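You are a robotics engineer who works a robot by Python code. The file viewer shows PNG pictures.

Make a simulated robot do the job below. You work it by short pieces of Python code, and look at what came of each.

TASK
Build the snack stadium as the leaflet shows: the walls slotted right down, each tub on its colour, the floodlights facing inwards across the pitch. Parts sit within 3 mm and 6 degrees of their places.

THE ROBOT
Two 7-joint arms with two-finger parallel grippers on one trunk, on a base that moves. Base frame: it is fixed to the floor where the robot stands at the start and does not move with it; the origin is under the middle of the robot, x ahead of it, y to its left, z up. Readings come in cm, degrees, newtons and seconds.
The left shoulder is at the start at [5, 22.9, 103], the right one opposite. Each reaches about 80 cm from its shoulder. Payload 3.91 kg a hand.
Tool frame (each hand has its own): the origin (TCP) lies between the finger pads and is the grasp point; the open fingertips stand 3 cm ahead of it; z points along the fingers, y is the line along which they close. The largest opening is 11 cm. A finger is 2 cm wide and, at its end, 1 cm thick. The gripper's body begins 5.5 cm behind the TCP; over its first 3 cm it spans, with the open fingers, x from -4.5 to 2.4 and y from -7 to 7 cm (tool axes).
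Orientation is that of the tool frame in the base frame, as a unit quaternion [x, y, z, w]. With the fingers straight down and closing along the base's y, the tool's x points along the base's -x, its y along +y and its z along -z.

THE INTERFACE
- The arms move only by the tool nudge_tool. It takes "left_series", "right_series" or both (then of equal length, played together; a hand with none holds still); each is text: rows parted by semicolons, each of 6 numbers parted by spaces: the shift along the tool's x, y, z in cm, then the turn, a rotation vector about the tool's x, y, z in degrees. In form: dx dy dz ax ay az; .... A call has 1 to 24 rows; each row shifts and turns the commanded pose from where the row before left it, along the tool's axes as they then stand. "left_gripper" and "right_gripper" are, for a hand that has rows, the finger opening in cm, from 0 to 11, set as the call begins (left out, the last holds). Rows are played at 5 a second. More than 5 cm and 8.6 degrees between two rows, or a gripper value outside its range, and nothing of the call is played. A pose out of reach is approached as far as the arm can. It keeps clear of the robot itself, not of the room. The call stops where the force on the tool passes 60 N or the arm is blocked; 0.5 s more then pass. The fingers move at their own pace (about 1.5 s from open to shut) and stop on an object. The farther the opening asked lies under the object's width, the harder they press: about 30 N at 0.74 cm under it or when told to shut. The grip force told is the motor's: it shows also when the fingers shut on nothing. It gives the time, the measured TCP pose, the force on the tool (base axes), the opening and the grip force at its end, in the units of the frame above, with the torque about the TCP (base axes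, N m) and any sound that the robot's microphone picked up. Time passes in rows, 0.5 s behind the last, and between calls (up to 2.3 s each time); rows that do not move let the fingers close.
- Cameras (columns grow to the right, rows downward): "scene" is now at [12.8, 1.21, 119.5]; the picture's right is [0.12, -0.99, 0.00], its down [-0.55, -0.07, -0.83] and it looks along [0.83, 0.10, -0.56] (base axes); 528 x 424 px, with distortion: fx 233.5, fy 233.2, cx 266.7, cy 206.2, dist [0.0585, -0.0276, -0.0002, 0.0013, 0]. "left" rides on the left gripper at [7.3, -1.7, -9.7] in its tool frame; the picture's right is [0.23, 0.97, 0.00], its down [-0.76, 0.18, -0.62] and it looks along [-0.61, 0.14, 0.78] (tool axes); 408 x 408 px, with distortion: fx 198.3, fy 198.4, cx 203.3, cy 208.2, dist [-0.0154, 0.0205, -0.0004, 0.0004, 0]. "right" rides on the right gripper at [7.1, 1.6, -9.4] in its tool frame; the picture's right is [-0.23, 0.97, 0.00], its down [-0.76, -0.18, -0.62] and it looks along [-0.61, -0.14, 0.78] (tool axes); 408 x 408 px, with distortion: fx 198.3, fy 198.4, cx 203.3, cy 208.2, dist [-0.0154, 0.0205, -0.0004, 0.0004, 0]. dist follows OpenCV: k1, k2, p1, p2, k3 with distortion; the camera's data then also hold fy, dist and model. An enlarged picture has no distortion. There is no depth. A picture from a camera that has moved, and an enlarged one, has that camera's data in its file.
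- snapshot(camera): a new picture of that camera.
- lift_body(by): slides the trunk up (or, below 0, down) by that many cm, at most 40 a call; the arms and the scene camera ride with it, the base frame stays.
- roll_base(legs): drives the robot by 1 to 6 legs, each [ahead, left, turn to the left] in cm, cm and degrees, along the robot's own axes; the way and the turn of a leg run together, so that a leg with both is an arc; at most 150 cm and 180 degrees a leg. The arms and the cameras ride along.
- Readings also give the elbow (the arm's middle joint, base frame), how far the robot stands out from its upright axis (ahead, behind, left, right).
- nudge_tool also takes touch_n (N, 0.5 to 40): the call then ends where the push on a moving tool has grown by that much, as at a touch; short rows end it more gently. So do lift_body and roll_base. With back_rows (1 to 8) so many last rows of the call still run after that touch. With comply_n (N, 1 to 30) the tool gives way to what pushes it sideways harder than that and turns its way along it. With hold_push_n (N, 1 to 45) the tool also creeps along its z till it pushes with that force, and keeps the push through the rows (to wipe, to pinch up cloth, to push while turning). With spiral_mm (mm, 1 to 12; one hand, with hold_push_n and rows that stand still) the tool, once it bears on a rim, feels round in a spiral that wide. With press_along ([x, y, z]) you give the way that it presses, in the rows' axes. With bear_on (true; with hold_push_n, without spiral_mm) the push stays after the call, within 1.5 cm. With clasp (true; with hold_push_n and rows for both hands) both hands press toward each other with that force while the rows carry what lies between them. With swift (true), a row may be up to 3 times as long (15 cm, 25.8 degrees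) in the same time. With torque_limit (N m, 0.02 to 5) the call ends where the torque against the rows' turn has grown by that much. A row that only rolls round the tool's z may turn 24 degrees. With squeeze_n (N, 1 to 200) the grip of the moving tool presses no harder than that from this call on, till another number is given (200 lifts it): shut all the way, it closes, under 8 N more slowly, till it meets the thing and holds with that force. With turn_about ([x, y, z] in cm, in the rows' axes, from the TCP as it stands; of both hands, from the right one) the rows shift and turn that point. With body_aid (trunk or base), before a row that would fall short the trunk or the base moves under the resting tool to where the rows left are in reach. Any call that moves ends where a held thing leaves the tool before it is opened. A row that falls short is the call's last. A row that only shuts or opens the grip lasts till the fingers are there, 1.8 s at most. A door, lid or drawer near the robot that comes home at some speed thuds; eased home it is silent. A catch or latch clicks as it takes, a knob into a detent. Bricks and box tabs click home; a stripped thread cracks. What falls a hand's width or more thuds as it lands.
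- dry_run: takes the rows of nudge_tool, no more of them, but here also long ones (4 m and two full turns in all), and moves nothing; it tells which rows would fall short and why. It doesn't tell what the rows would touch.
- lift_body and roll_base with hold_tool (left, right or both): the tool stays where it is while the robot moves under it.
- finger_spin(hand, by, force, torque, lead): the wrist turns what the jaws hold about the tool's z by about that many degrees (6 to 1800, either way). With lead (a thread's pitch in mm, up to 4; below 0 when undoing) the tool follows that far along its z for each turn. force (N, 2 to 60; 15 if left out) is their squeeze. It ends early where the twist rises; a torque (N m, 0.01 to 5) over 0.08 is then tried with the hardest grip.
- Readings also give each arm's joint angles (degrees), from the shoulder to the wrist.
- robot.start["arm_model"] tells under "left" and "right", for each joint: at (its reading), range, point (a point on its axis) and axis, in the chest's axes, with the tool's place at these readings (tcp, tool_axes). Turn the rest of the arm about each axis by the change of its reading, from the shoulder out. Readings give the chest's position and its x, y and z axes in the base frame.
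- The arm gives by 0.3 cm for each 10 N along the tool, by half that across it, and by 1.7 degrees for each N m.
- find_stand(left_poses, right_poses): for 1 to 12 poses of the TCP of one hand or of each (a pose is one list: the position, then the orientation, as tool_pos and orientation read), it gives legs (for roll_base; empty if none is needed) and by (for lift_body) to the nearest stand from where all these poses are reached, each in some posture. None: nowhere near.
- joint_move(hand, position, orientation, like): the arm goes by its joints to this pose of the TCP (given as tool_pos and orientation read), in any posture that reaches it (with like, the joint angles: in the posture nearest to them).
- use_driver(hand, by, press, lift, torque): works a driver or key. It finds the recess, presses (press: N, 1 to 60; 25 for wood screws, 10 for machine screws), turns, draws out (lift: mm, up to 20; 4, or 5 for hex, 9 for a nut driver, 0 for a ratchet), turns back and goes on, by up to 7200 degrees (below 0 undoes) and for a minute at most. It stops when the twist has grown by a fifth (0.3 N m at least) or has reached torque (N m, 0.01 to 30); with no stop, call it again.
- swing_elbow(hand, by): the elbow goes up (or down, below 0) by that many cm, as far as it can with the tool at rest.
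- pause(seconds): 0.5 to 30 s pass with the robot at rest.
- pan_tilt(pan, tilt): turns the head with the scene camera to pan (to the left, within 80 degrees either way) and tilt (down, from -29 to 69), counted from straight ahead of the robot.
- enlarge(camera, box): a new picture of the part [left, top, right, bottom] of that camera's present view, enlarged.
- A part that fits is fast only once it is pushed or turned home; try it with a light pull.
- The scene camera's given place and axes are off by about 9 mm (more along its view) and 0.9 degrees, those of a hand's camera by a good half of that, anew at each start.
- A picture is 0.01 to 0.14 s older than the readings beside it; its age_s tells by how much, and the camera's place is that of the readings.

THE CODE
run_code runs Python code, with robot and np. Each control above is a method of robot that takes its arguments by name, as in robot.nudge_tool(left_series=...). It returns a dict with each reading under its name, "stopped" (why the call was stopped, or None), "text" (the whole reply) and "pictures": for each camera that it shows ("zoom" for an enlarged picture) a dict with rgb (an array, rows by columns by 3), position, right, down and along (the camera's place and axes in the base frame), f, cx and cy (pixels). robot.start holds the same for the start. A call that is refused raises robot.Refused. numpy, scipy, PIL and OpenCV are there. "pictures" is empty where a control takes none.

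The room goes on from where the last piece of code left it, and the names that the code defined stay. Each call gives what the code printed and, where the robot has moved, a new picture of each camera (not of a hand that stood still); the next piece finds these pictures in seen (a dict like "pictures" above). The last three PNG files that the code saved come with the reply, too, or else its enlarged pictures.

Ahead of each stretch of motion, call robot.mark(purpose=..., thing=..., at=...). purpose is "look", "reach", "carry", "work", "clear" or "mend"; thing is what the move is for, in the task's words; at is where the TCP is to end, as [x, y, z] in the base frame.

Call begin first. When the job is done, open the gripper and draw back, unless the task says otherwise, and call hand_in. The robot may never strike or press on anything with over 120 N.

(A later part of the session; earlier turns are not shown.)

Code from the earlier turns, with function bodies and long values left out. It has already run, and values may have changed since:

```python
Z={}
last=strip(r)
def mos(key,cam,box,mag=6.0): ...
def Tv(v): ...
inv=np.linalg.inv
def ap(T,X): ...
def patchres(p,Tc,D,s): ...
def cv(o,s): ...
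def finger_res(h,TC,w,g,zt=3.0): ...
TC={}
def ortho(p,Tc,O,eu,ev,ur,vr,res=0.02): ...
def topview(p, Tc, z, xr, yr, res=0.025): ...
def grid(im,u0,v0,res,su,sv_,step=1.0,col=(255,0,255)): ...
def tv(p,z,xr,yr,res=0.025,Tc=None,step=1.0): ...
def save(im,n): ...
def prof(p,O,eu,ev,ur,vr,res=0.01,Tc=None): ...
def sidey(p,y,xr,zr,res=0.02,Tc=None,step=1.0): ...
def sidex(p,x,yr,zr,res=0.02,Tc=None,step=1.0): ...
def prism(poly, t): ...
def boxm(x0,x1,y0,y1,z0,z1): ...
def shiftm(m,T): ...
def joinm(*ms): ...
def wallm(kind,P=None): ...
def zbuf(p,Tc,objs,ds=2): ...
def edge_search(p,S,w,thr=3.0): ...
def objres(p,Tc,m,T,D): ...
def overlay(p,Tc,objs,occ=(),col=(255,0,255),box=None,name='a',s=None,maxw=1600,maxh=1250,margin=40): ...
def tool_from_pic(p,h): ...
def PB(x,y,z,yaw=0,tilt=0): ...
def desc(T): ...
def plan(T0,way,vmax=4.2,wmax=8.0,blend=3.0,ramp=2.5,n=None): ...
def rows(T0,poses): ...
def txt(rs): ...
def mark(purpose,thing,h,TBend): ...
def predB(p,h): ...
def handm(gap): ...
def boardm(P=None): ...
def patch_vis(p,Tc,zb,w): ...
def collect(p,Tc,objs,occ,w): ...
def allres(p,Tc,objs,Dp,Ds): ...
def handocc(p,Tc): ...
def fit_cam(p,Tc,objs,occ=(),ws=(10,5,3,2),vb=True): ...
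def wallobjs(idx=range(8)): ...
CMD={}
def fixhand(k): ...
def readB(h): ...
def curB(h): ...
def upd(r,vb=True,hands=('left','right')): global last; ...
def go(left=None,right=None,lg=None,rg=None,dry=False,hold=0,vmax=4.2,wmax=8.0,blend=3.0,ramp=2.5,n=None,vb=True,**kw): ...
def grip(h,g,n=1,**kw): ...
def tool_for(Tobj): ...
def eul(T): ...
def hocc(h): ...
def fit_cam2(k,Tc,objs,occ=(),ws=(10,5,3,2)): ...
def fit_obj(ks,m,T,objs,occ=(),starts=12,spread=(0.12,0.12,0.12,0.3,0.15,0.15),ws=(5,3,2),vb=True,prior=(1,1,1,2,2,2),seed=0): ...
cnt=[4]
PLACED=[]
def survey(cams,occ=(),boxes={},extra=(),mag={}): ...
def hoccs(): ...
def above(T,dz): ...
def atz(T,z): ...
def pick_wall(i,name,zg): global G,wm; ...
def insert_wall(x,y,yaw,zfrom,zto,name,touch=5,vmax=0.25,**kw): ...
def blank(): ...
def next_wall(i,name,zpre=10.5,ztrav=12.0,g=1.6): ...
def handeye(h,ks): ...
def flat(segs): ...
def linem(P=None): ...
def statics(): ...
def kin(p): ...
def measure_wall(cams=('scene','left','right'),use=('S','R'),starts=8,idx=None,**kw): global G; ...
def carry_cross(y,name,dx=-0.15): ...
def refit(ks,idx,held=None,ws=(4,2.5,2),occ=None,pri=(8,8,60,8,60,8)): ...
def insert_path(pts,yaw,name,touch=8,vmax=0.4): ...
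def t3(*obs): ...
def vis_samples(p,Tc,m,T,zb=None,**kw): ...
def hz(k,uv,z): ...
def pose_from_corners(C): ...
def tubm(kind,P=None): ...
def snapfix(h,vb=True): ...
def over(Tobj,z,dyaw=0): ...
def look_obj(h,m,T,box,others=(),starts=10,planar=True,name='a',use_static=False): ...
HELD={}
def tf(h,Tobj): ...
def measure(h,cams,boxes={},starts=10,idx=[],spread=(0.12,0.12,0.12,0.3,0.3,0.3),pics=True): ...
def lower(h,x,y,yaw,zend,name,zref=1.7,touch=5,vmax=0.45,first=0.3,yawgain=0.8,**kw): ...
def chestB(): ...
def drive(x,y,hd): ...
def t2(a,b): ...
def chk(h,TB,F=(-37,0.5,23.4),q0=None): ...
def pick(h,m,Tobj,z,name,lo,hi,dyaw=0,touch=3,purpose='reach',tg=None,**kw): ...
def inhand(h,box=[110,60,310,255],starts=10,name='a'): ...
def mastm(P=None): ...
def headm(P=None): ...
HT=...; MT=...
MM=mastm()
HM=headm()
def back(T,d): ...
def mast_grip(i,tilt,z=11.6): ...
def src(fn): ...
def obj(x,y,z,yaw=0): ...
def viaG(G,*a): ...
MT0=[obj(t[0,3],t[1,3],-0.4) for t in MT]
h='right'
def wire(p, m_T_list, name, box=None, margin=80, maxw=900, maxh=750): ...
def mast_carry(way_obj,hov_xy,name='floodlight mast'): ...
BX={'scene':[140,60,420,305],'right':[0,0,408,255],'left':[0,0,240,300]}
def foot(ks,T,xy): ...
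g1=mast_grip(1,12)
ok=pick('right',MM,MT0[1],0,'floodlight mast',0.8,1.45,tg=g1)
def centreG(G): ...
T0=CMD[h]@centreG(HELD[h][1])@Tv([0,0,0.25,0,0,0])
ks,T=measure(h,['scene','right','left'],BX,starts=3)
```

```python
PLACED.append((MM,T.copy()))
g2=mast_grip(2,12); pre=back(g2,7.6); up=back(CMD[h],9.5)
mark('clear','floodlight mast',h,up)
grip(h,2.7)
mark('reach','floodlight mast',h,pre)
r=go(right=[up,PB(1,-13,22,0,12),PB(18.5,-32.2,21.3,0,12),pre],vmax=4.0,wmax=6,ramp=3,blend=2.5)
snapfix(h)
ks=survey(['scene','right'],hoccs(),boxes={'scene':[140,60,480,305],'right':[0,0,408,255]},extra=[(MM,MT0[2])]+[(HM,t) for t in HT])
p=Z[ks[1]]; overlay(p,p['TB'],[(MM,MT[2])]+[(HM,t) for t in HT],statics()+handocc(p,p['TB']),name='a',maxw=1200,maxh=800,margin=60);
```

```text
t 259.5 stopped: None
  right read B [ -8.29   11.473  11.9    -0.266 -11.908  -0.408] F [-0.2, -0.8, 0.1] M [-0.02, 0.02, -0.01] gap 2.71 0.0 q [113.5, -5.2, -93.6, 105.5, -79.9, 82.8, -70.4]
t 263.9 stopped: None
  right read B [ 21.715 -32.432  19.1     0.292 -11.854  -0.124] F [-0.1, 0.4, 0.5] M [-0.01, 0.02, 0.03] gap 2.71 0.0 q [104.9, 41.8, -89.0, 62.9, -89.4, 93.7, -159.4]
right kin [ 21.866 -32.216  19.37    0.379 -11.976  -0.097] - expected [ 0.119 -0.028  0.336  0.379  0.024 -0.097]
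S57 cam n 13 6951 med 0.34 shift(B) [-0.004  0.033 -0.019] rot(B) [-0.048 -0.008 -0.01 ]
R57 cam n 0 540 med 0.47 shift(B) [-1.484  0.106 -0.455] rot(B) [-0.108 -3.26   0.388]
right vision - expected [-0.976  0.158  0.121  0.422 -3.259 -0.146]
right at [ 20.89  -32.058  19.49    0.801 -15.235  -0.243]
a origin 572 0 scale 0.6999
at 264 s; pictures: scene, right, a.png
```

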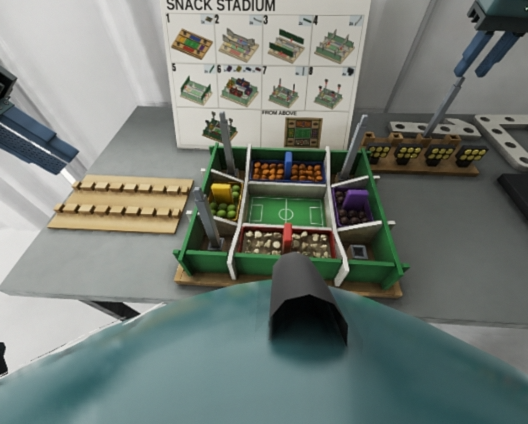

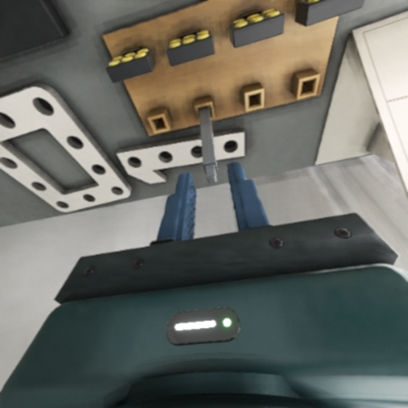

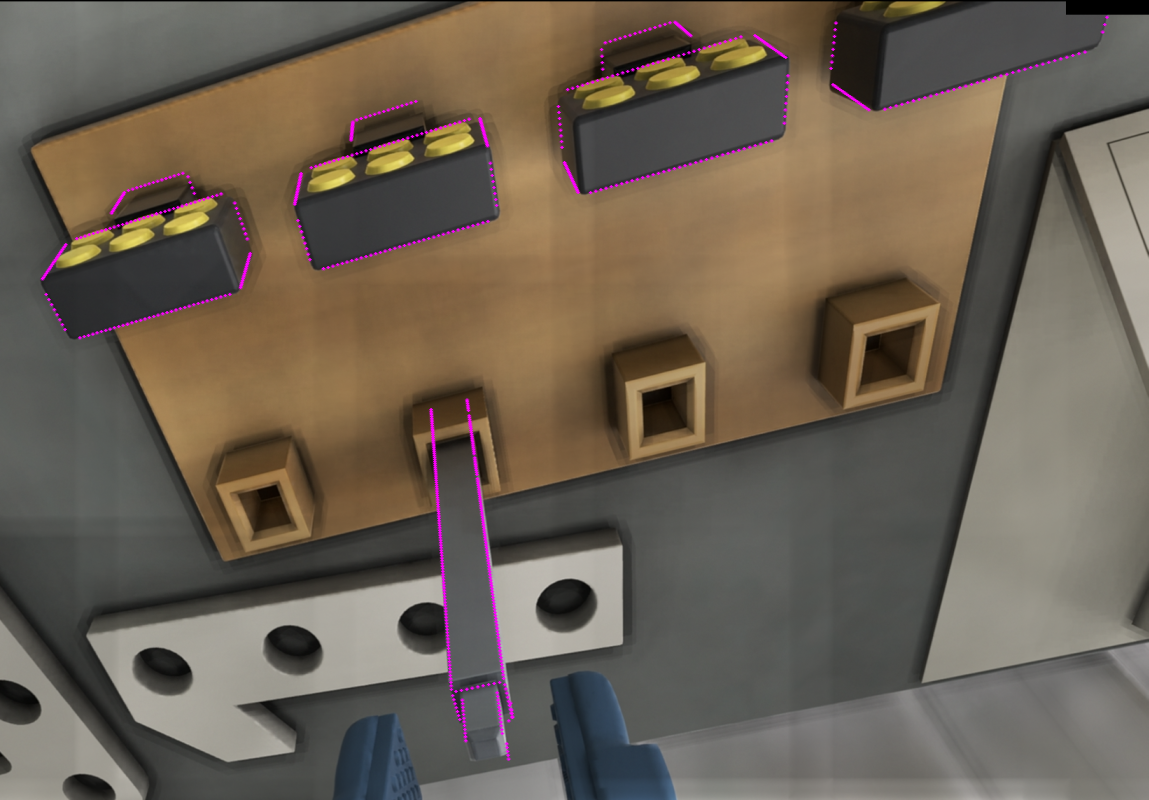

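```python
KH=ks[1]; snapfix(h); Z[KH]['TB']=CMD[h]@TC[h]
ok=pick('right',MM,MT0[2],0,'floodlight mast',0.8,1.45,tg=g2)
HELD[h][1]=centreG(HELD[h][1])
if ok and mast_carry([(22.8,-32.0,7.2),(16,-30,9.3),(-3,-16.5,9.3),(-8.5,-11.5,9.3)],(-8.5,-11.5)):
    ks,T=measure(h,['scene','right','left'],BX,starts=6,spread=(0.15,0.06,0.12,0.3,0.3,0.3)); foot(ks,T,(-8.5,-11.5))
```

```text
right kin [ 21.866 -32.216  19.37    0.379 -11.976  -0.097] - expected [ 0.976 -0.158 -0.121 -0.422  3.259  0.146]
t 267.7 stopped: None
  right read B [ 23.1   -32.241  11.35   -0.29  -11.874  -0.177] F [-0.3, -0.9, 0.7] M [0.01, 0.0, -0.01] gap 2.71 0.0 q [97.0, 41.9, -90.3, 63.4, -91.8, 85.2, -158.5]
t 268.2 stopped: None
  right read B [ 23.096 -32.263  11.33   -0.29  -11.874  -0.177] F [0.4, -0.9, -0.3] M [0.0, 0.0, -0.01] gap 1.19 29.4 q [97.0, 41.9, -90.3, 63.4, -91.8, 85.2, -158.5]
right kin [ 23.175 -32.282  11.368  -0.169 -12.026  -0.103] - expected [-0.152 -0.094 -0.232 -0.169 -0.026 -0.103]
G [   2.12     0.116   11.581  179.806  -12.026 -179.859]
t 269.3 stopped: None
  right read B [ 23.293 -32.36   14.83   -0.304 -11.97   -0.045] F [0.1, -0.2, 0.4] M [0.0, 0.01, 0.01] gap 1.18 29.6 q [100.8, 40.7, -90.8, 61.0, -90.1, 88.3, -159.7]
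t 273.5 stopped: None
  right read B [ -8.693 -11.312  15.53   -0.304 -11.97   -0.045] F [0.1, 0.2, 0.3] M [0.01, 0.01, 0.02] gap 1.18 30.3 q [112.9, 42.3, -86.1, 138.3, -76.1, 91.5, -83.6]
right kin [ -8.714 -11.244  15.602  -0.176 -11.933  -0.098] - expected [ 0.125  0.256  0.134 -0.176  0.093 -0.098]
S58 cam n 12 5676 med 0.32 shift(B) [-0.     0.004 -0.019] rot(B) [ 0.006  0.003 -0.009]
R58 cam n 0 3355 med 0.26 shift(B) [-0.04  -0.049 -0.125] rot(B) [ 0.051 -0.041  0.08 ]
right vision - expected [-0.032 -0.027 -0.119  0.069 -0.04   0.052]
right at [ -8.746 -11.272  15.483  -0.107 -11.974  -0.046]
L58 cam n 14 4833 med 0.41 shift(B) [0.04  0.022 0.023] rot(B) [ 0.002  0.043 -0.032]
left vision - expected [ 0.031  0.018  0.018 -0.032  0.042  0.005]
left at [ -3.982  32.217  16.99    4.293   2.991 -35.228]
pred [ -8.418 -11.282   3.714  -0.116   0.052  -0.045]
   ['S58', 'R58', 'L58'] 2181 [ 898. 1122.  162.] [ -8.475 -11.333   3.714  -0.336  -0.359  -0.313]
   ['S58', 'R58', 'L58'] 2180 [ 897. 1122.  162.] [ -8.474 -11.332   3.714  -0.332  -0.366  -0.312]
refit med 0.28
 held [ -8.478 -11.333   3.714  -0.381  -0.329  -0.314]
right vision - expected [-0.002  0.001  0.002  0.    -0.    -0.006]
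right at [ -8.748 -11.271  15.485  -0.107 -11.974  -0.052]
G [   2.178   -0.051   11.571 -179.731  -11.646  179.681]
a origin 1177 709 scale 1.3686
b origin 1062 564 scale 0.8542
at 274 s; pictures: scene, right, a.png, b.png, c.png
```

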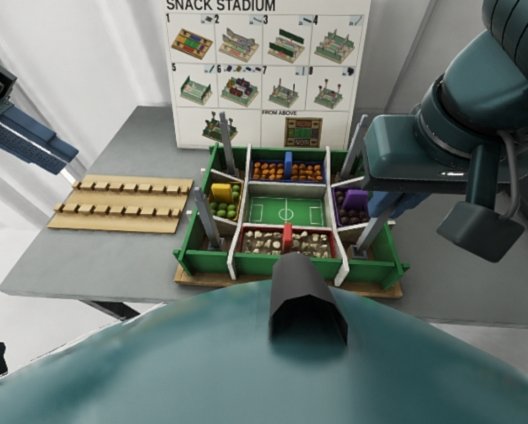

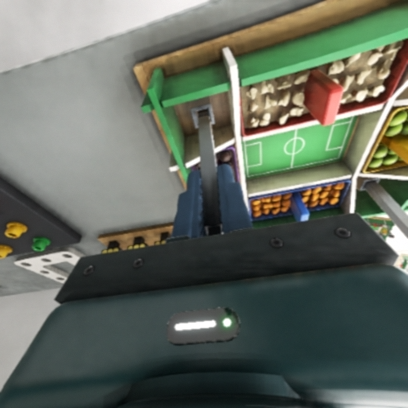

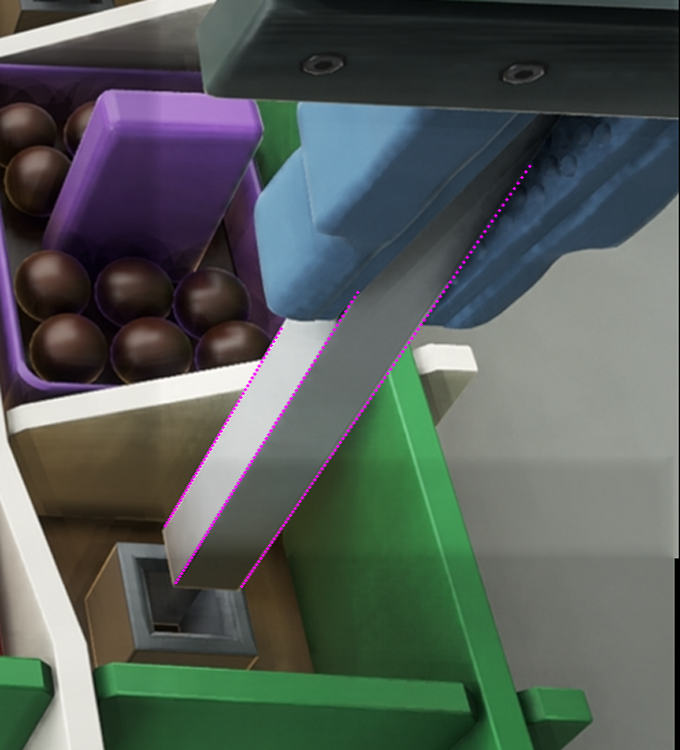

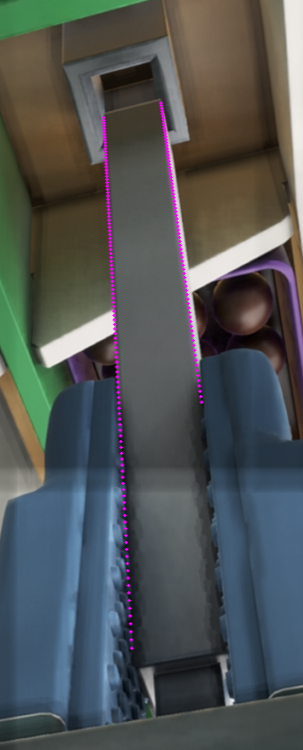

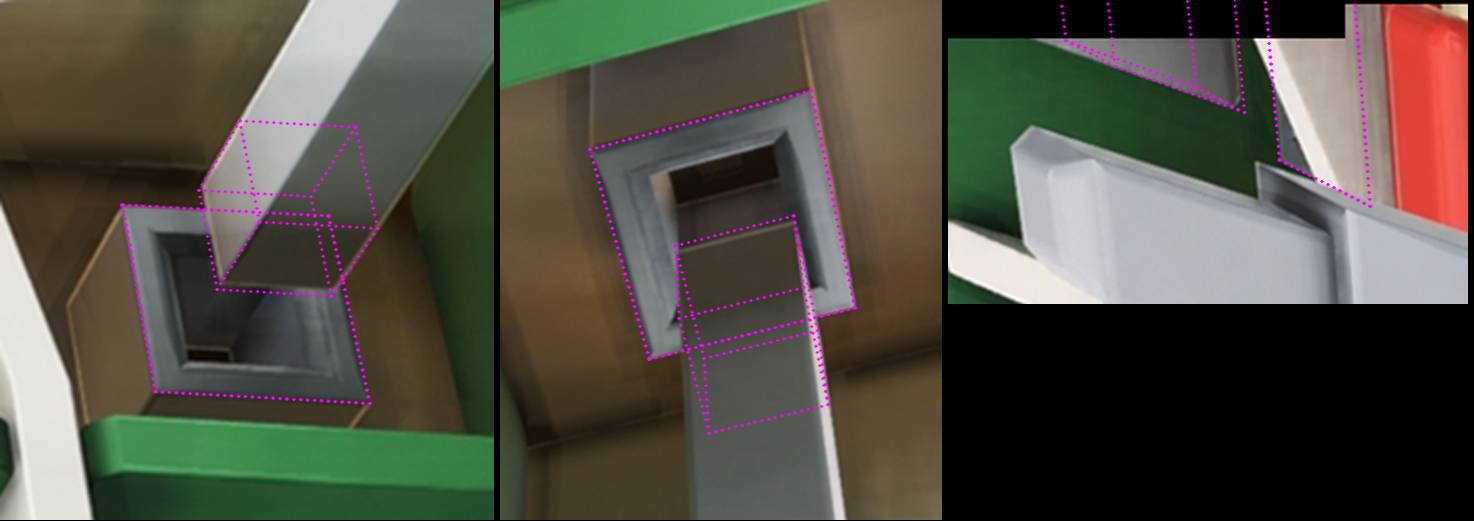

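```python
r=lower(h,-8.5,-11.5,0,-0.4,'floodlight mast',zref=0.3,touch=6,vmax=0.4,first=0.3)
ks,T=measure(h,['scene','right','left'],BX,starts=3); foot(ks[:2],T,(-8.5,-11.5))
```

```text
t 276.5 stopped: stopped in row 12 (right hand): the force on the tool changed by as much as was asked; the commanded pose now lies on the row's line, as far along as the tool got
  right read B [ -8.766 -11.585  11.74    0.175 -11.965  -0.095] F [-0.1, -0.4, 0.3] M [-0.01, -0.01, -0.01] gap 1.18 30.3 q [109.2, 42.9, -90.9, 141.1, -83.5, 88.4, -82.4]
  >> ["stopped in row 12 (right hand): the force on the tool changed by as much as was asked; the commanded pose now lies on the row's line, as far along as the tool got"]
  !! pose from readings right 0.4
right kin [ -8.765 -11.627  11.702   0.306 -11.894   0.016] - expected [ 0.001 -0.042 -0.038  0.131  0.071  0.111]
obj est [ -8.511 -11.674  -0.069   0.045  -0.248  -0.248]
right kin [ -8.765 -11.627  11.702   0.306 -11.894   0.016] - expected [0. 0. 0. 0. 0. 0.]
S59 cam n 12 5441 med 0.31 shift(B) [-0.011 -0.006 -0.059] rot(B) [ 0.005 -0.002  0.002]
R59 cam n 0 2501 med 0.29 shift(B) [-0.002  0.119  0.068] rot(B) [-0.062 -0.072  0.025]
right vision - expected [ 0.01   0.114  0.082  0.038 -0.071 -0.063]
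right at [ -8.755 -11.513  11.785   0.344 -11.965  -0.047]
L59 cam n 23 4848 med 0.41 shift(B) [-0.004  0.004 -0.005] rot(B) [-0.006  0.01   0.002]
left vision - expected [-0.006  0.003 -0.006  0.002  0.011 -0.005]
left at [ -3.988  32.22   16.984   4.295   3.001 -35.233]
pred [ -8.486 -11.572   0.014   0.071  -0.319  -0.309]
   ['S59', 'R59', 'L59'] 1813 [679. 972. 162.] [ -8.444 -11.574   0.014  -0.094  -0.561  -0.305]
   ['S59', 'R59', 'L59'] 1017 [131. 868.  18.] [ -8.669 -11.454   0.009   7.604  -1.519  -0.476]
refit med 0.29
 held [ -8.446 -11.576   0.014  -0.112  -0.526  -0.303]
right vision - expected [ 0.002 -0.003 -0.004  0.009 -0.005  0.01 ]
right at [ -8.753 -11.516  11.781   0.353 -11.97   -0.037]
G [   2.14    -0.054   11.574 -179.534  -11.444  179.637]
a origin 1165 844 scale 1.6854
b origin 1065 616 scale 0.9091
at 276 s; pictures: scene, right, a.png, b.png, c.png
```

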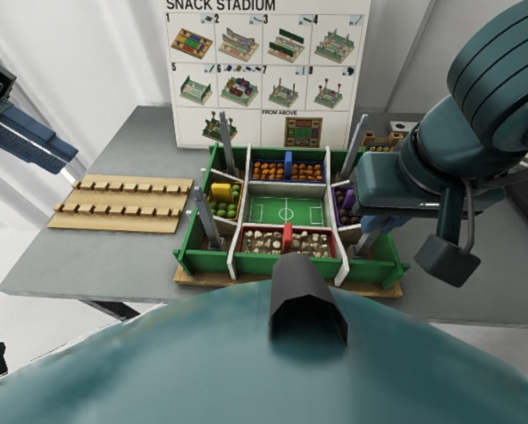

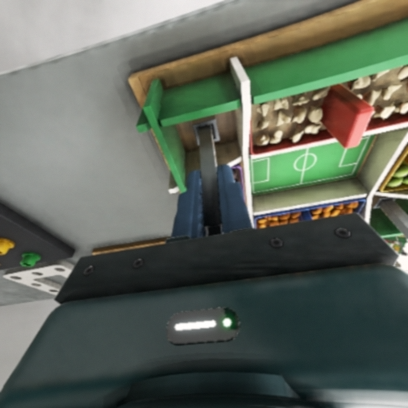

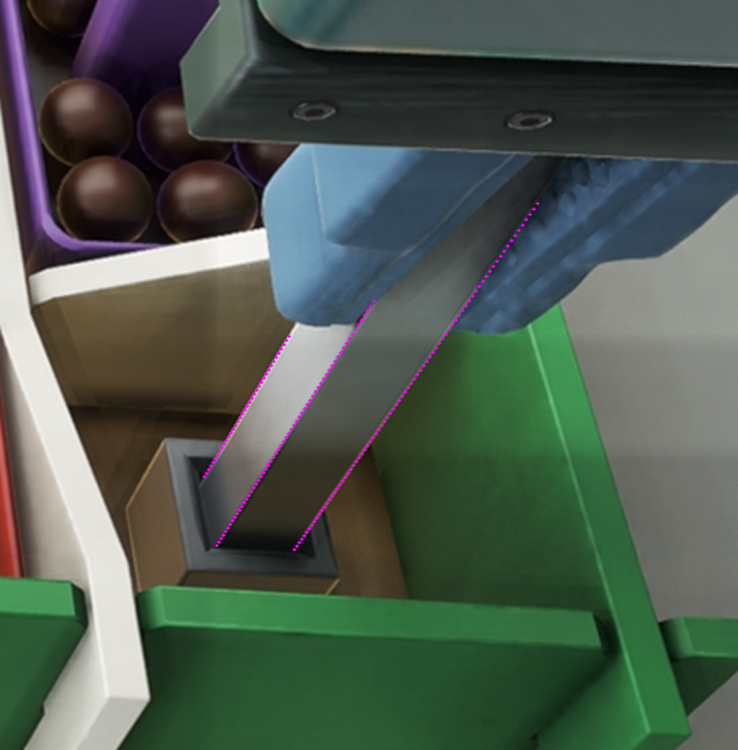

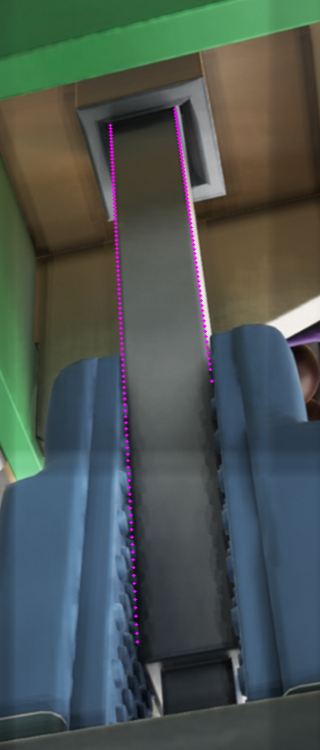

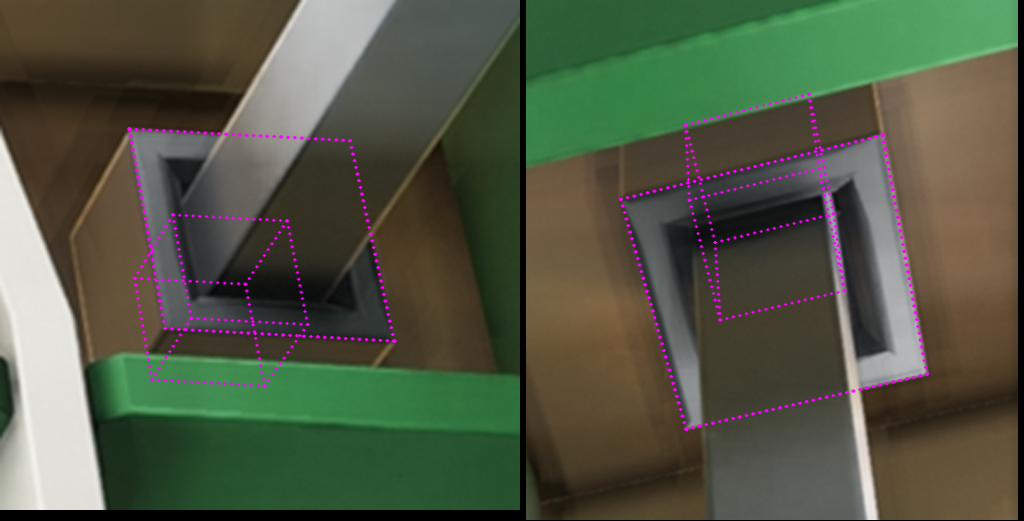

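```python
PLACED.append((MM,T.copy()))
print(len(PLACED))
for f in HM['faces']: print(f[0].min(0).round(2),f[0].max(0).round(2),f[1])
for k,n in (('R51','a'),(KH,'b'),('R53','c')):
    p=Z[k]; overlay(p,p['TB'],[(HM,t) for t in HT],statics()[:14]+handocc(p,p['TB']),name=n,maxw=1500,maxh=700,margin=40)
```

```text
16
[-0.89 -0.89  0.  ] [ 0.89 -0.89  1.92] [ 0. -1.  0.]
[-0.89  0.89  0.  ] [0.89 0.89 1.92] [0. 1. 0.]
[-0.89 -0.89  0.  ] [0.89 0.89 0.  ] [ 0.  0. -1.]
[ 0.89 -0.89  0.  ] [0.89 0.89 1.92] [1. 0. 0.]
[-0.89 -0.89  1.92] [0.89 0.89 1.92] [0. 0. 1.]
[-0.89 -0.89  0.  ] [-0.89  0.89  1.92] [-1.  0.  0.]
[-0.63 -2.26  1.92] [ 0.65 -2.26  4.82] [ 0. -1.  0.]
[-0.63  2.26  1.92] [0.65 2.26 4.82] [0. 1. 0.]
[-0.63 -2.26  1.92] [0.65 2.26 1.92] [ 0.  0. -1.]
[ 0.65 -2.26  1.92] [0.65 2.26 4.82] [1. 0. 0.]
[-0.63 -2.26  4.82] [0.65 2.26 4.82] [0. 0. 1.]
[-0.63 -2.26  1.92] [-0.63  2.26  4.82] [-1.  0.  0.]
a origin 0 0 scale 1.0819
b origin 598 0 scale 0.9548
c origin 14 831 scale 1.4205
at 276 s; pictures: a.png, b.png, c.png
```

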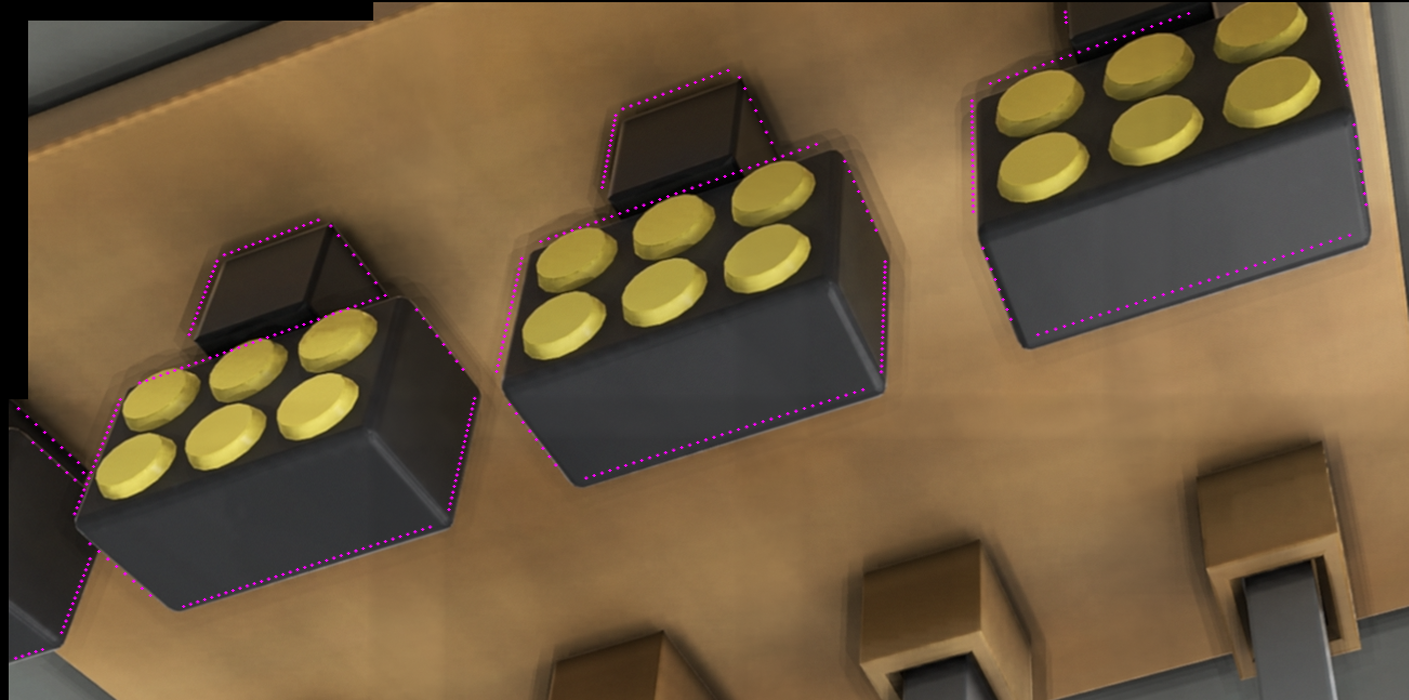

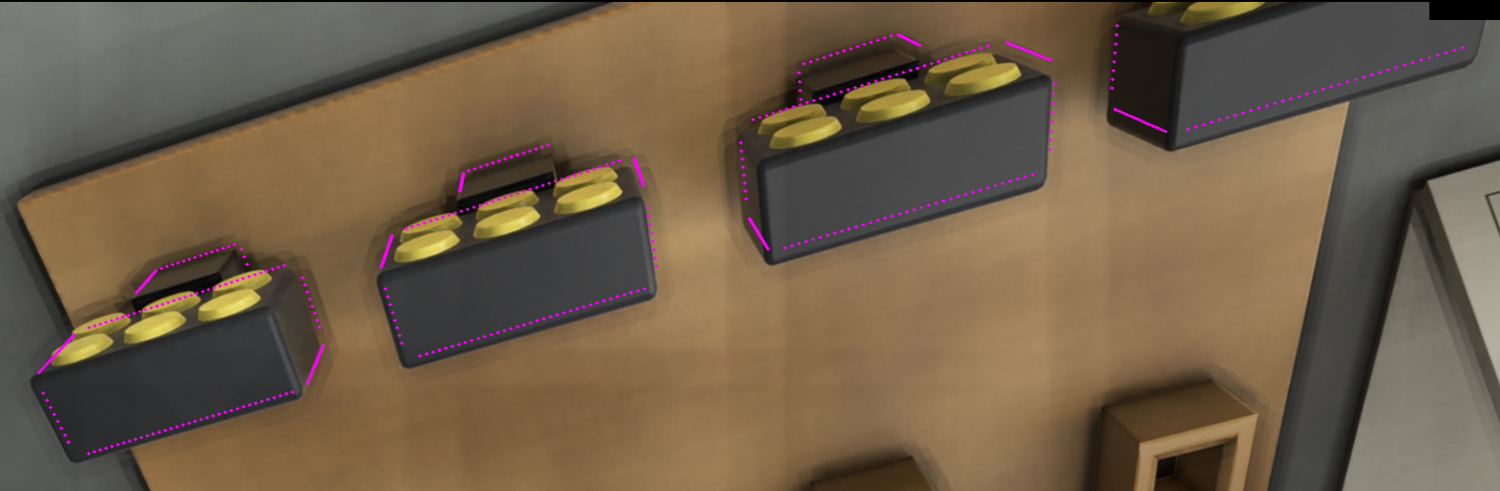

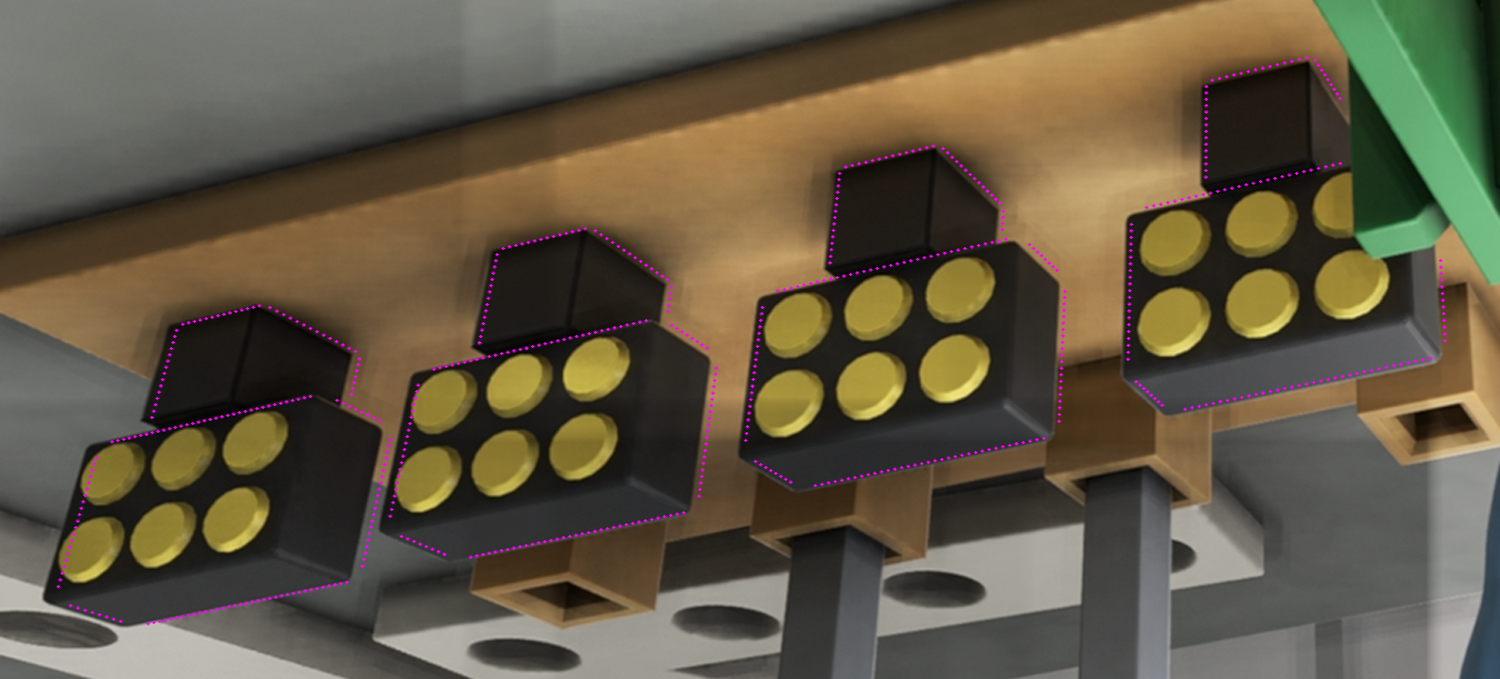

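```python
HT0=[obj(t[0,3],t[1,3],-0.4) for t in HT]
ZG=4.85
def hg(i,z=ZG): return PB(HT0[i][0,3],HT0[i][1,3],z,0,0)
up=back(CMD[h],9.5)
w0=[up,PB(2,-20,22,0,5),hg(0,17),hg(0,9)]
ZH=22.4
paths={0:[hg(0),hg(0,9),PB(16,-19,21.5),PB(14.5,-10,23.2),PB(13,8,23.2),PB(8.5,11.5,23.2),PB(8.5,11.5,19.2)],
       1:[hg(1),hg(1,9),PB(16,-24,21),PB(8.5,-11.5,23.2),PB(8.5,-11.5,19.2)],
       2:[hg(2),hg(2,9),PB(13,-30,21,-25),PB(1,-19,23.3,-90),PB(-1,2,23.3,-160),PB(-8.5,11.5,23.3,-180),PB(-8.5,11.5,19.2,-180)],
       3:[hg(3),hg(3,9),PB(13,-35,20,-30),PB(2,-24,23.3,-110),PB(-8.5,-11.5,23.3,-180),PB(-8.5,-11.5,19.2,-180)]}
for i,w in paths.items():
    print(i,end=' '); r=go(right=w0[:2]+[hg(i,17)]+w,dry=True)
    q=last['right_joint angles']
    for t in w: 
        q,e=chk(h,t,F=(-38.12,1.13,23.5),q0=q); print('    ',desc(t),q,e)
print([j['range'] for j in robot.start['arm_model']['right']['joints']] if 'joints' in robot.start['arm_model']['right'] else str(robot.start['arm_model']['right'])[:900])
blank()
```

```text
0 27 rows; every row is in reach
     [ 16.511 -19.405   4.85    0.      0.      0.   ] [  95.   36.  -97.   79.  -85.   87. -137.] 0.0
     [ 16.511 -19.405   9.      0.      0.      0.   ] [  99.   35.  -96.   78.  -83.   91. -138.] 0.0
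     [ 16.  -19.   21.5   0.    0.    0. ] [ 110.   32.  -92.   71.  -77.  104. -140.] 0.0
     [ 14.5 -10.   23.2   0.    0.    0. ] [ 112.   21.  -90.   69.  -74.  104. -130.] 0.0
     [13.   8.  23.2  0.   0.   0. ] [ 112.   -9.  -89.   44.  -73.  103. -124.] 0.0
     [ 8.5 11.5 23.2  0.   0.   0. ] [ 113.  -10.  -88.   53.  -71.  102. -115.] 0.0
     [ 8.5 11.5 19.2  0.   0.   0. ] [ 109.   -8.  -90.   58.  -72.   98. -112.] 0.0
1 22 rows; every row is in reach
     [ 16.514 -25.805   4.85    0.      0.      0.   ] [  95.   43.  -98.   78.  -85.   87. -145.] 0.0
     [ 16.514 -25.805   9.      0.      0.      0.   ] [  99.   43.  -96.   78.  -83.   91. -145.] 0.0
     [ 16. -24.  21.   0.   0.   0.] [ 110.   38.  -92.   71.  -78.  104. -145.] 0.0
     [  8.5 -11.5  23.2   0.    0.    0. ] [ 114.   30.  -89.   88.  -70.  103. -120.] 0.0
     [  8.5 -11.5  19.2   0.    0.    0. ] [ 110.   32.  -91.   92.  -72.   99. -119.] 0.0
2 40 rows; every row is in reach
     [ 16.517 -32.207   4.85    0.      0.      0.   ] [  95.   49.  -98.   75.  -86.   87. -154.] 0.0
     [ 16.517 -32.207   9.      0.      0.      0.   ] [  99.   48.  -97.   75.  -84.   92. -154.] 0.0
     [ 13. -30.  21. -25.   0.   0.] [ 112.   48.  -94.   79.  -78.  105. -123.] 0.0
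     [  1.  -19.   23.3 -90.    0.    0. ] [126.  48. -99. 108. -62. 100. -30.] 0.0
     [  -1.     2.    23.3 -160.     0.     0. ] [ 136.   12. -108.   95.  -46.   82.   53.] 0.0
     [  -8.5   11.5   23.3 -180.     0.     0. ] [ 143.   -4. -105.   91.  -35.   76.   81.] 0.0
     [  -8.5   11.5   19.2 -180.     0.     0. ] [ 141.   -6. -108.   96.  -38.   70.   83.] 0.0
3 40 rows; every row is in reach
     [ 16.516 -38.603   4.85    0.      0.      0.   ] [  95.   53.  -98.   69.  -86.   87. -164.] 0.0
     [ 16.516 -38.603   9.      0.      0.      0.   ] [  99.   52.  -97.   69.  -85.   92. -164.] 0.0
     [ 13. -35.  20. -30.   0.   0.] [ 112.   53.  -95.   76.  -80.  105. -125.] 0.0
     [   2.   -24.    23.3 -110.     0.     0. ] [ 127.   55. -101.  106.  -64.  103.  -18.] 0.0
     [  -8.5  -11.5   23.3 -180.     0.     0. ] [ 146.   39. -111.  123.  -45.   84.   73.] 0.0
     [  -8.5  -11.5   19.2 -180.     0.     0. ] [ 143.   39. -114.  128.  -50.   78.   76.] 0.0
{'at': [105.91, 30.11, -69.48, 98.58, -70.37, 115.16, -104.57], 'range': [[-66.0, 170.0], [-23.0, 147.0], [-147.0, 147.0], [2.0, 144.0], [-164.0, 164.0], [-115.0, 115.0], [-172.0, 172.0]], 'point': [[5.0, -16.46, 0.0], [5.0, -22.9, 0.0], [12.74, -27.57, 2.2], [31.5, -36.83, 8.28], [35.44, -29.17, 12.97], [40.09, -11.31, 21.65], [40.08, -11.31, 16.15]], 'axis': [[0.0, -1.0, 0.0], [0.2741, 0.0, -0.9617], [0.8319, -0.5017, 0.2371], [-0.4258, -0.3032, 0.8525], [0.2278, 0.8759, 0.4253], [-0.9678, 0.2516, 0.0001], [-0.0001, 0.0001, -1.0]], 'slides': [False, False, False, False, False, False, False], 'tcp': [40.08, -11.3, 2.65], 'tool_axes': [[-1.0, 0.0, 0.0001], [0.0, 1.0, 0.0001], [-0.0001, 0.0001, -1.0]]}
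at 276 s; pictures: scene, a.png
```

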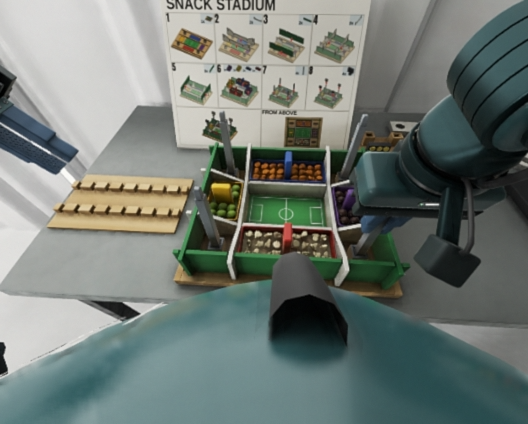

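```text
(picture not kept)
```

```python
AM=robot.start['arm_model']['right']
from scipy.spatial.transform import Rotation as Rot
def jpts(q):
    T=np.eye(4); out=[]
    for a,p,ax,qq in zip(AM['at'],AM['point'],AM['axis'],q):
        out.append(ap(T,np.array(p,float))); R=Rot.from_rotvec(np.radians(qq-a)*np.array(ax)/np.linalg.norm(ax)).as_matrix(); M=np.eye(4); M[:3,:3]=R; M[:3,3]=np.array(p)-R@np.array(p); T=T@M
    out.append(ap(T,np.array(AM['tcp'],float))); return np.array(out)+[-38.12,1.13,23.5]
def armclear(q):
    P=jpts(q); S=np.concatenate([np.linspace(P[i],P[i+1],12) for i in range(1,6)])
    return P[3].round(0),[round(float(np.linalg.norm(S-[x,y,18.8],axis=1).min()),1) for x,y in((8.5,11.5),(8.5,-11.5),(-8.5,11.5),(-8.5,-11.5))]
print(jpts(last['right_joint angles']).round(1))
for i,w in paths.items():
    q=last['right_joint angles']
    for t in w:
        q,e=chk(h,t,F=(-38.12,1.13,23.5),q0=q); print(i,desc(t)[:4],*armclear(q))
blank()
```

```text
[[-33.1 -15.3  23.5]
 [-33.1 -21.8  23.5]
 [-26.7 -28.1  25.7]
 [-10.4 -41.4  31.4]
 [ -9.8 -31.6  31.5]
 [-12.4 -11.4  30.3]
 [-11.3 -11.4  24.9]
 [ -8.5 -11.4  11.7]]
Traceback (most recent call last):
  File "code116", line 15, in <module>
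    q,e=chk(h,t,F=(-38.12,1.13,23.5),q0=q); print(i,desc(t)[:4],*armclear(q))
        ~~~^^^^^^^^^^^^^^^^^^^^^^^^^^^^^^^
  File "code75", line 4, in chk
    q,e=ik(h,P,TB[:3,:3],q0); return q.round(0),round(e,2)
        ~~^^^^^^^^^^^^^^^^^^
  File "code8", line 43, in ik
    m=AM[h]; rg=np.array(m['range']); q0=np.array(m['at'] if q0 is None else q0,float)
      ~~^^^
KeyError: 'right'
at 276 s; pictures: none, as the robot has not moved
```

```python
AM=robot.start['arm_model']; AMR=AM['right']
def jpts(q):
    T=np.eye(4); out=[]
    for a,p,ax,qq in zip(AMR['at'],AMR['point'],AMR['axis'],q):
        out.append(ap(T,np.array(p,float))); R=Rot.from_rotvec(np.radians(qq-a)*np.array(ax)/np.linalg.norm(ax)).as_matrix(); M=np.eye(4); M[:3,:3]=R; M[:3,3]=np.array(p)-R@np.array(p); T=T@M
    out.append(ap(T,np.array(AMR['tcp'],float))); return np.array(out)+[-38.12,1.13,23.5]
for i,w in paths.items():
    q=last['right_joint angles']
    for t in w:
        q,e=chk(h,t,F=(-38.12,1.13,23.5),q0=q); print(i,desc(t)[:4],*armclear(q))
import types,dis
mine={'obj','foot','wire','src','up','pre','ZH','ZG','hg','BX','KH','paths','w0','g0','g1','g2','g3','G0','MT0','HT0','viaG','T0','T1','Tm','kl','ks3','way','hov'}
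for n,f in list(globals().items()):
    if isinstance(f,types.FunctionType) and f.__module__==go.__module__:
        gl={i.argval for i in dis.get_instructions(f) if i.opname=='LOAD_GLOBAL'}
        if gl&mine: print(n,gl&mine)
blank()
```

```text
0 [ 16.511 -19.405   4.85    0.   ] [ -7. -38.  26.] [32.1, 11.3, 39.8, 23.0]
0 [ 16.511 -19.405   9.      0.   ] [ -7. -38.  27.] [31.9, 11.7, 39.7, 23.1]
0 [ 16.  -19.   21.5   0. ] [ -7. -37.  33.] [35.5, 19.3, 41.7, 23.5]
0 [ 14.5 -10.   23.2   0. ] [ -6. -31.  35.] [29.0, 19.4, 36.5, 21.3]
0 [13.   8.  23.2  0. ] [ -5. -15.  35.] [19.2, 20.1, 28.5, 14.7]
0 [ 8.5 11.5 23.2  0. ] [ -5. -14.  35.] [17.8, 21.0, 24.6, 15.0]
0 [ 8.5 11.5 19.2  0. ] [ -4. -15.  33.] [13.7, 18.4, 22.1, 13.8]
1 [ 16.514 -25.805   4.85    0.   ] [ -9. -41.  25.] [38.5, 16.7, 41.7, 24.7]
1 [ 16.514 -25.805   9.      0.   ] [ -9. -41.  27.] [38.4, 16.9, 41.7, 24.9]
1 [ 16. -24.  21.   0.] [ -9. -39.  32.] [40.2, 22.0, 41.7, 24.7]
1 [  8.5 -11.5  23.2   0. ] [ -8. -36.  35.] [29.1, 18.2, 33.5, 23.6]
1 [  8.5 -11.5  19.2   0. ] [ -7. -36.  33.] [26.8, 13.7, 31.7, 21.8]
2 [ 16.517 -32.207   4.85    0.   ] [-11. -44.  25.] [44.9, 22.7, 41.7, 25.9]
2 [ 16.517 -32.207   9.      0.   ] [-11. -43.  27.] [44.2, 22.1, 41.7, 25.8]
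2 [ 13. -30.  21. -25.] [-12. -43.  32.] [44.4, 24.4, 41.7, 26.3]
2 [  1.  -19.   23.3 -90. ] [-15. -43.  36.] [36.0, 20.8, 36.5, 21.6]
2 [  -1.     2.    23.3 -160. ] [-11. -26.  45.] [22.7, 24.4, 22.0, 23.8]
2 [  -8.5   11.5   23.3 -180. ] [-14. -18.  48.] [24.9, 33.9, 18.4, 24.2]
2 [  -8.5   11.5   19.2 -180. ] [-13. -17.  47.] [21.9, 31.9, 13.6, 23.6]
3 [ 16.516 -38.603   4.85    0.   ] [-13. -45.  25.] [51.3, 28.8, 41.7, 26.3]
3 [ 16.516 -38.603   9.      0.   ] [-13. -45.  26.] [50.5, 28.2, 41.7, 26.3]
3 [ 13. -35.  20. -30.] [-14. -45.  31.] [49.5, 28.6, 41.7, 26.7]
3 [   2.   -24.    23.3 -110. ] [-17. -46.  35.] [40.6, 23.1, 41.4, 24.5]
3 [  -8.5  -11.5   23.3 -180. ] [-18. -40.  44.] [33.7, 24.6, 29.2, 17.8]
3 [  -8.5  -11.5   19.2 -180. ] [-17. -40.  43.] [31.8, 21.9, 26.9, 13.7]
viaG {'obj'}
mast_carry {'obj'}
foot {'wire', 'obj'}
hg {'HT0'}
at 276 s; pictures: a.png
```

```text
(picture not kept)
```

```python
mark('clear','floodlight mast',h,up)
grip(h,2.7)
mark('reach','floodlight head',h,hg(0,9))
r=go(right=[back(CMD[h],9.5),PB(1,-20.5,22,0,6),PB(16,-20,19,0,0),hg(0,9)],rg=5.3,vmax=4.0,wmax=6,ramp=3,blend=2.5)
snapfix(h)
def lookhead(i):
    cnt[0]+=1; k='R'+str(cnt[0]); p=mos(k,'right',[60,20,350,255]); CMD[h]=kin(p); p['TB']=CMD[h]@TC[h]
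    others=[(HM,HT0[j]) for j in range(i+1,4)]
    T1=fit_obj([k],HM,HT0[i],others,starts=10,vb=3,spread=(0.2,0.2,0,0,0,0.3),prior=(1,1,300,300,300,20))
    overlay(p,p['TB'],[(HM,T1)],others+handocc(p,p['TB']),name='a',maxw=1100,maxh=800,margin=260)
    print('hand',desc(CMD[h]),'head in hand',eul(inv(CMD[h])@T1)); return T1
Th=lookhead(0)
```

```text
t 277.0 stopped: None
  right read B [ -8.773 -11.597  11.73    0.175 -11.965  -0.095] F [1.0, -0.4, 0.4] M [0.01, -0.01, 0.01] gap 2.73 0.0 q [109.1, 42.9, -90.9, 141.1, -83.5, 88.4, -82.4]
t 280.4 stopped: None
  right read B [ 16.441 -19.602   9.      0.022  -0.147  -0.21 ] F [0.5, -0.1, -0.5] M [-0.03, 0.0, 0.0] gap 5.34 0.1 q [96.5, 35.3, -92.2, 77.9, -85.4, 92.7, -137.7]
right kin [ 16.464 -19.57    9.12    0.196  -0.197  -0.033] - expected [-0.047 -0.165  0.12   0.196 -0.197 -0.033]
   ['R60'] 835 [835.] [ 16.383 -19.483   0.064  -0.117  -0.      0.   ]
   ['R60'] 606 [606.] [ 16.578 -19.301  -0.29   -0.012  -0.      0.   ]
   ['R60'] 588 [588.] [ 16.528 -19.29   -0.202  -0.014   0.      0.   ]
a origin 483 446 scale 1.0283
hand [ 16.464 -19.57    9.12    0.196  -0.197  -0.033] head in hand [   0.112    0.092    9.055 -179.687   -0.197 -179.968]
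at 280 s; pictures: scene, right, a.png
```

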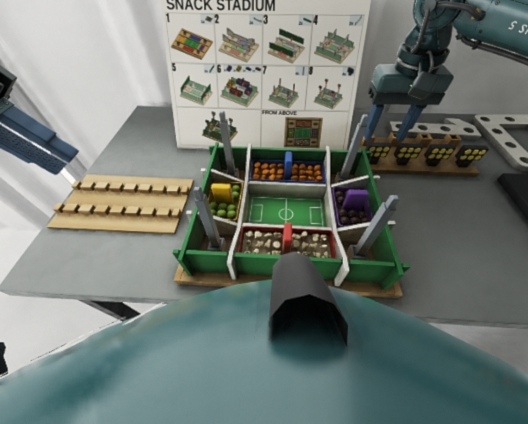

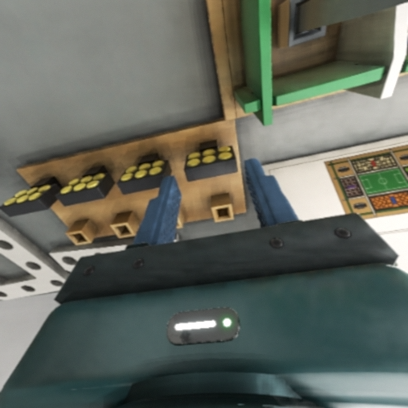

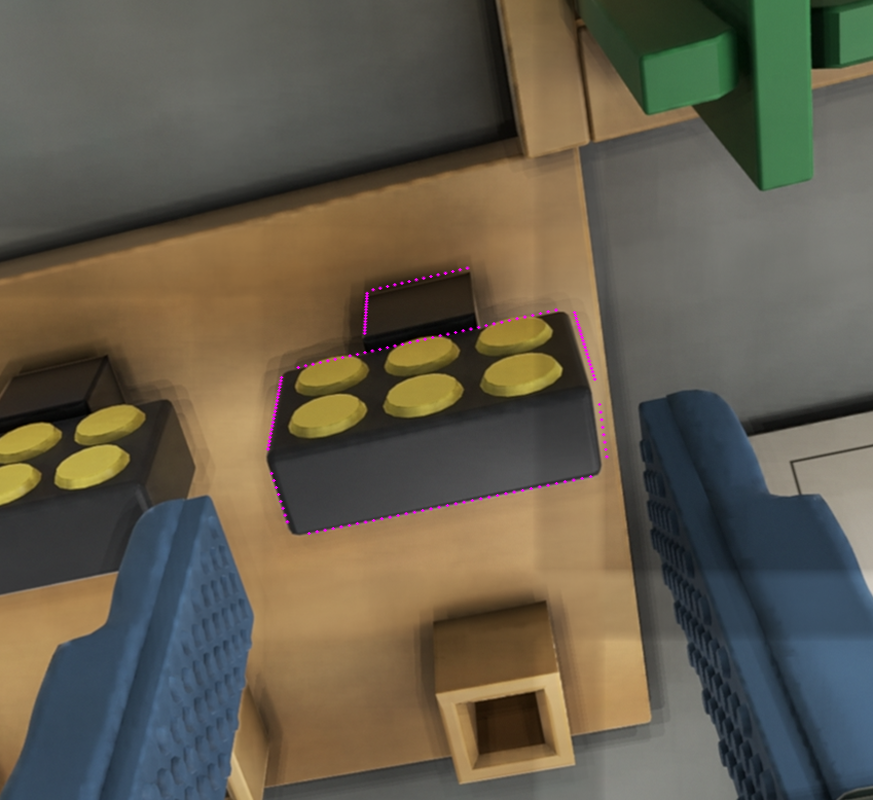

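```python
ok=pick('right',HM,HT0[0],0,'floodlight head',4.1,4.7,tg=PB(16.5,-19.43,ZG),touch=3)
print(ok)
p=mos('tmp','right',[110,90,310,255]); p['TB']=CMD[h]@TC[h]
overlay(p,p['TB'],[(HM,HT0[0])],handocc(p,p['TB']),name='a',maxw=1100,maxh=800,margin=200);
```

```text
t 282.7 stopped: None
  right read B [ 16.647 -19.32    4.87   -0.205   0.      0.   ] F [0.1, 0.1, -0.4] M [0.02, -0.01, 0.01] gap 5.34 0.0 q [92.3, 35.2, -93.4, 78.1, -87.7, 88.2, -137.2]
t 283.6 stopped: None
  right read B [ 16.533 -19.354   4.79   -0.318  -0.148  -0.209] F [-1.2, -2.3, 0.1] M [-0.08, 0.02, -0.06] gap 4.54 30.0 q [92.4, 35.1, -93.5, 78.1, -87.9, 88.4, -137.0]
right kin [ 16.597 -19.366   4.795  -0.337  -0.134  -0.107] - expected [ 0.097  0.064 -0.055 -0.337 -0.134 -0.107]
G [   0.098   -0.029    5.194  179.663   -0.134 -179.892]
True
a origin 203 184 scale 1.0959
at 284 s; pictures: scene, right, a.png
```

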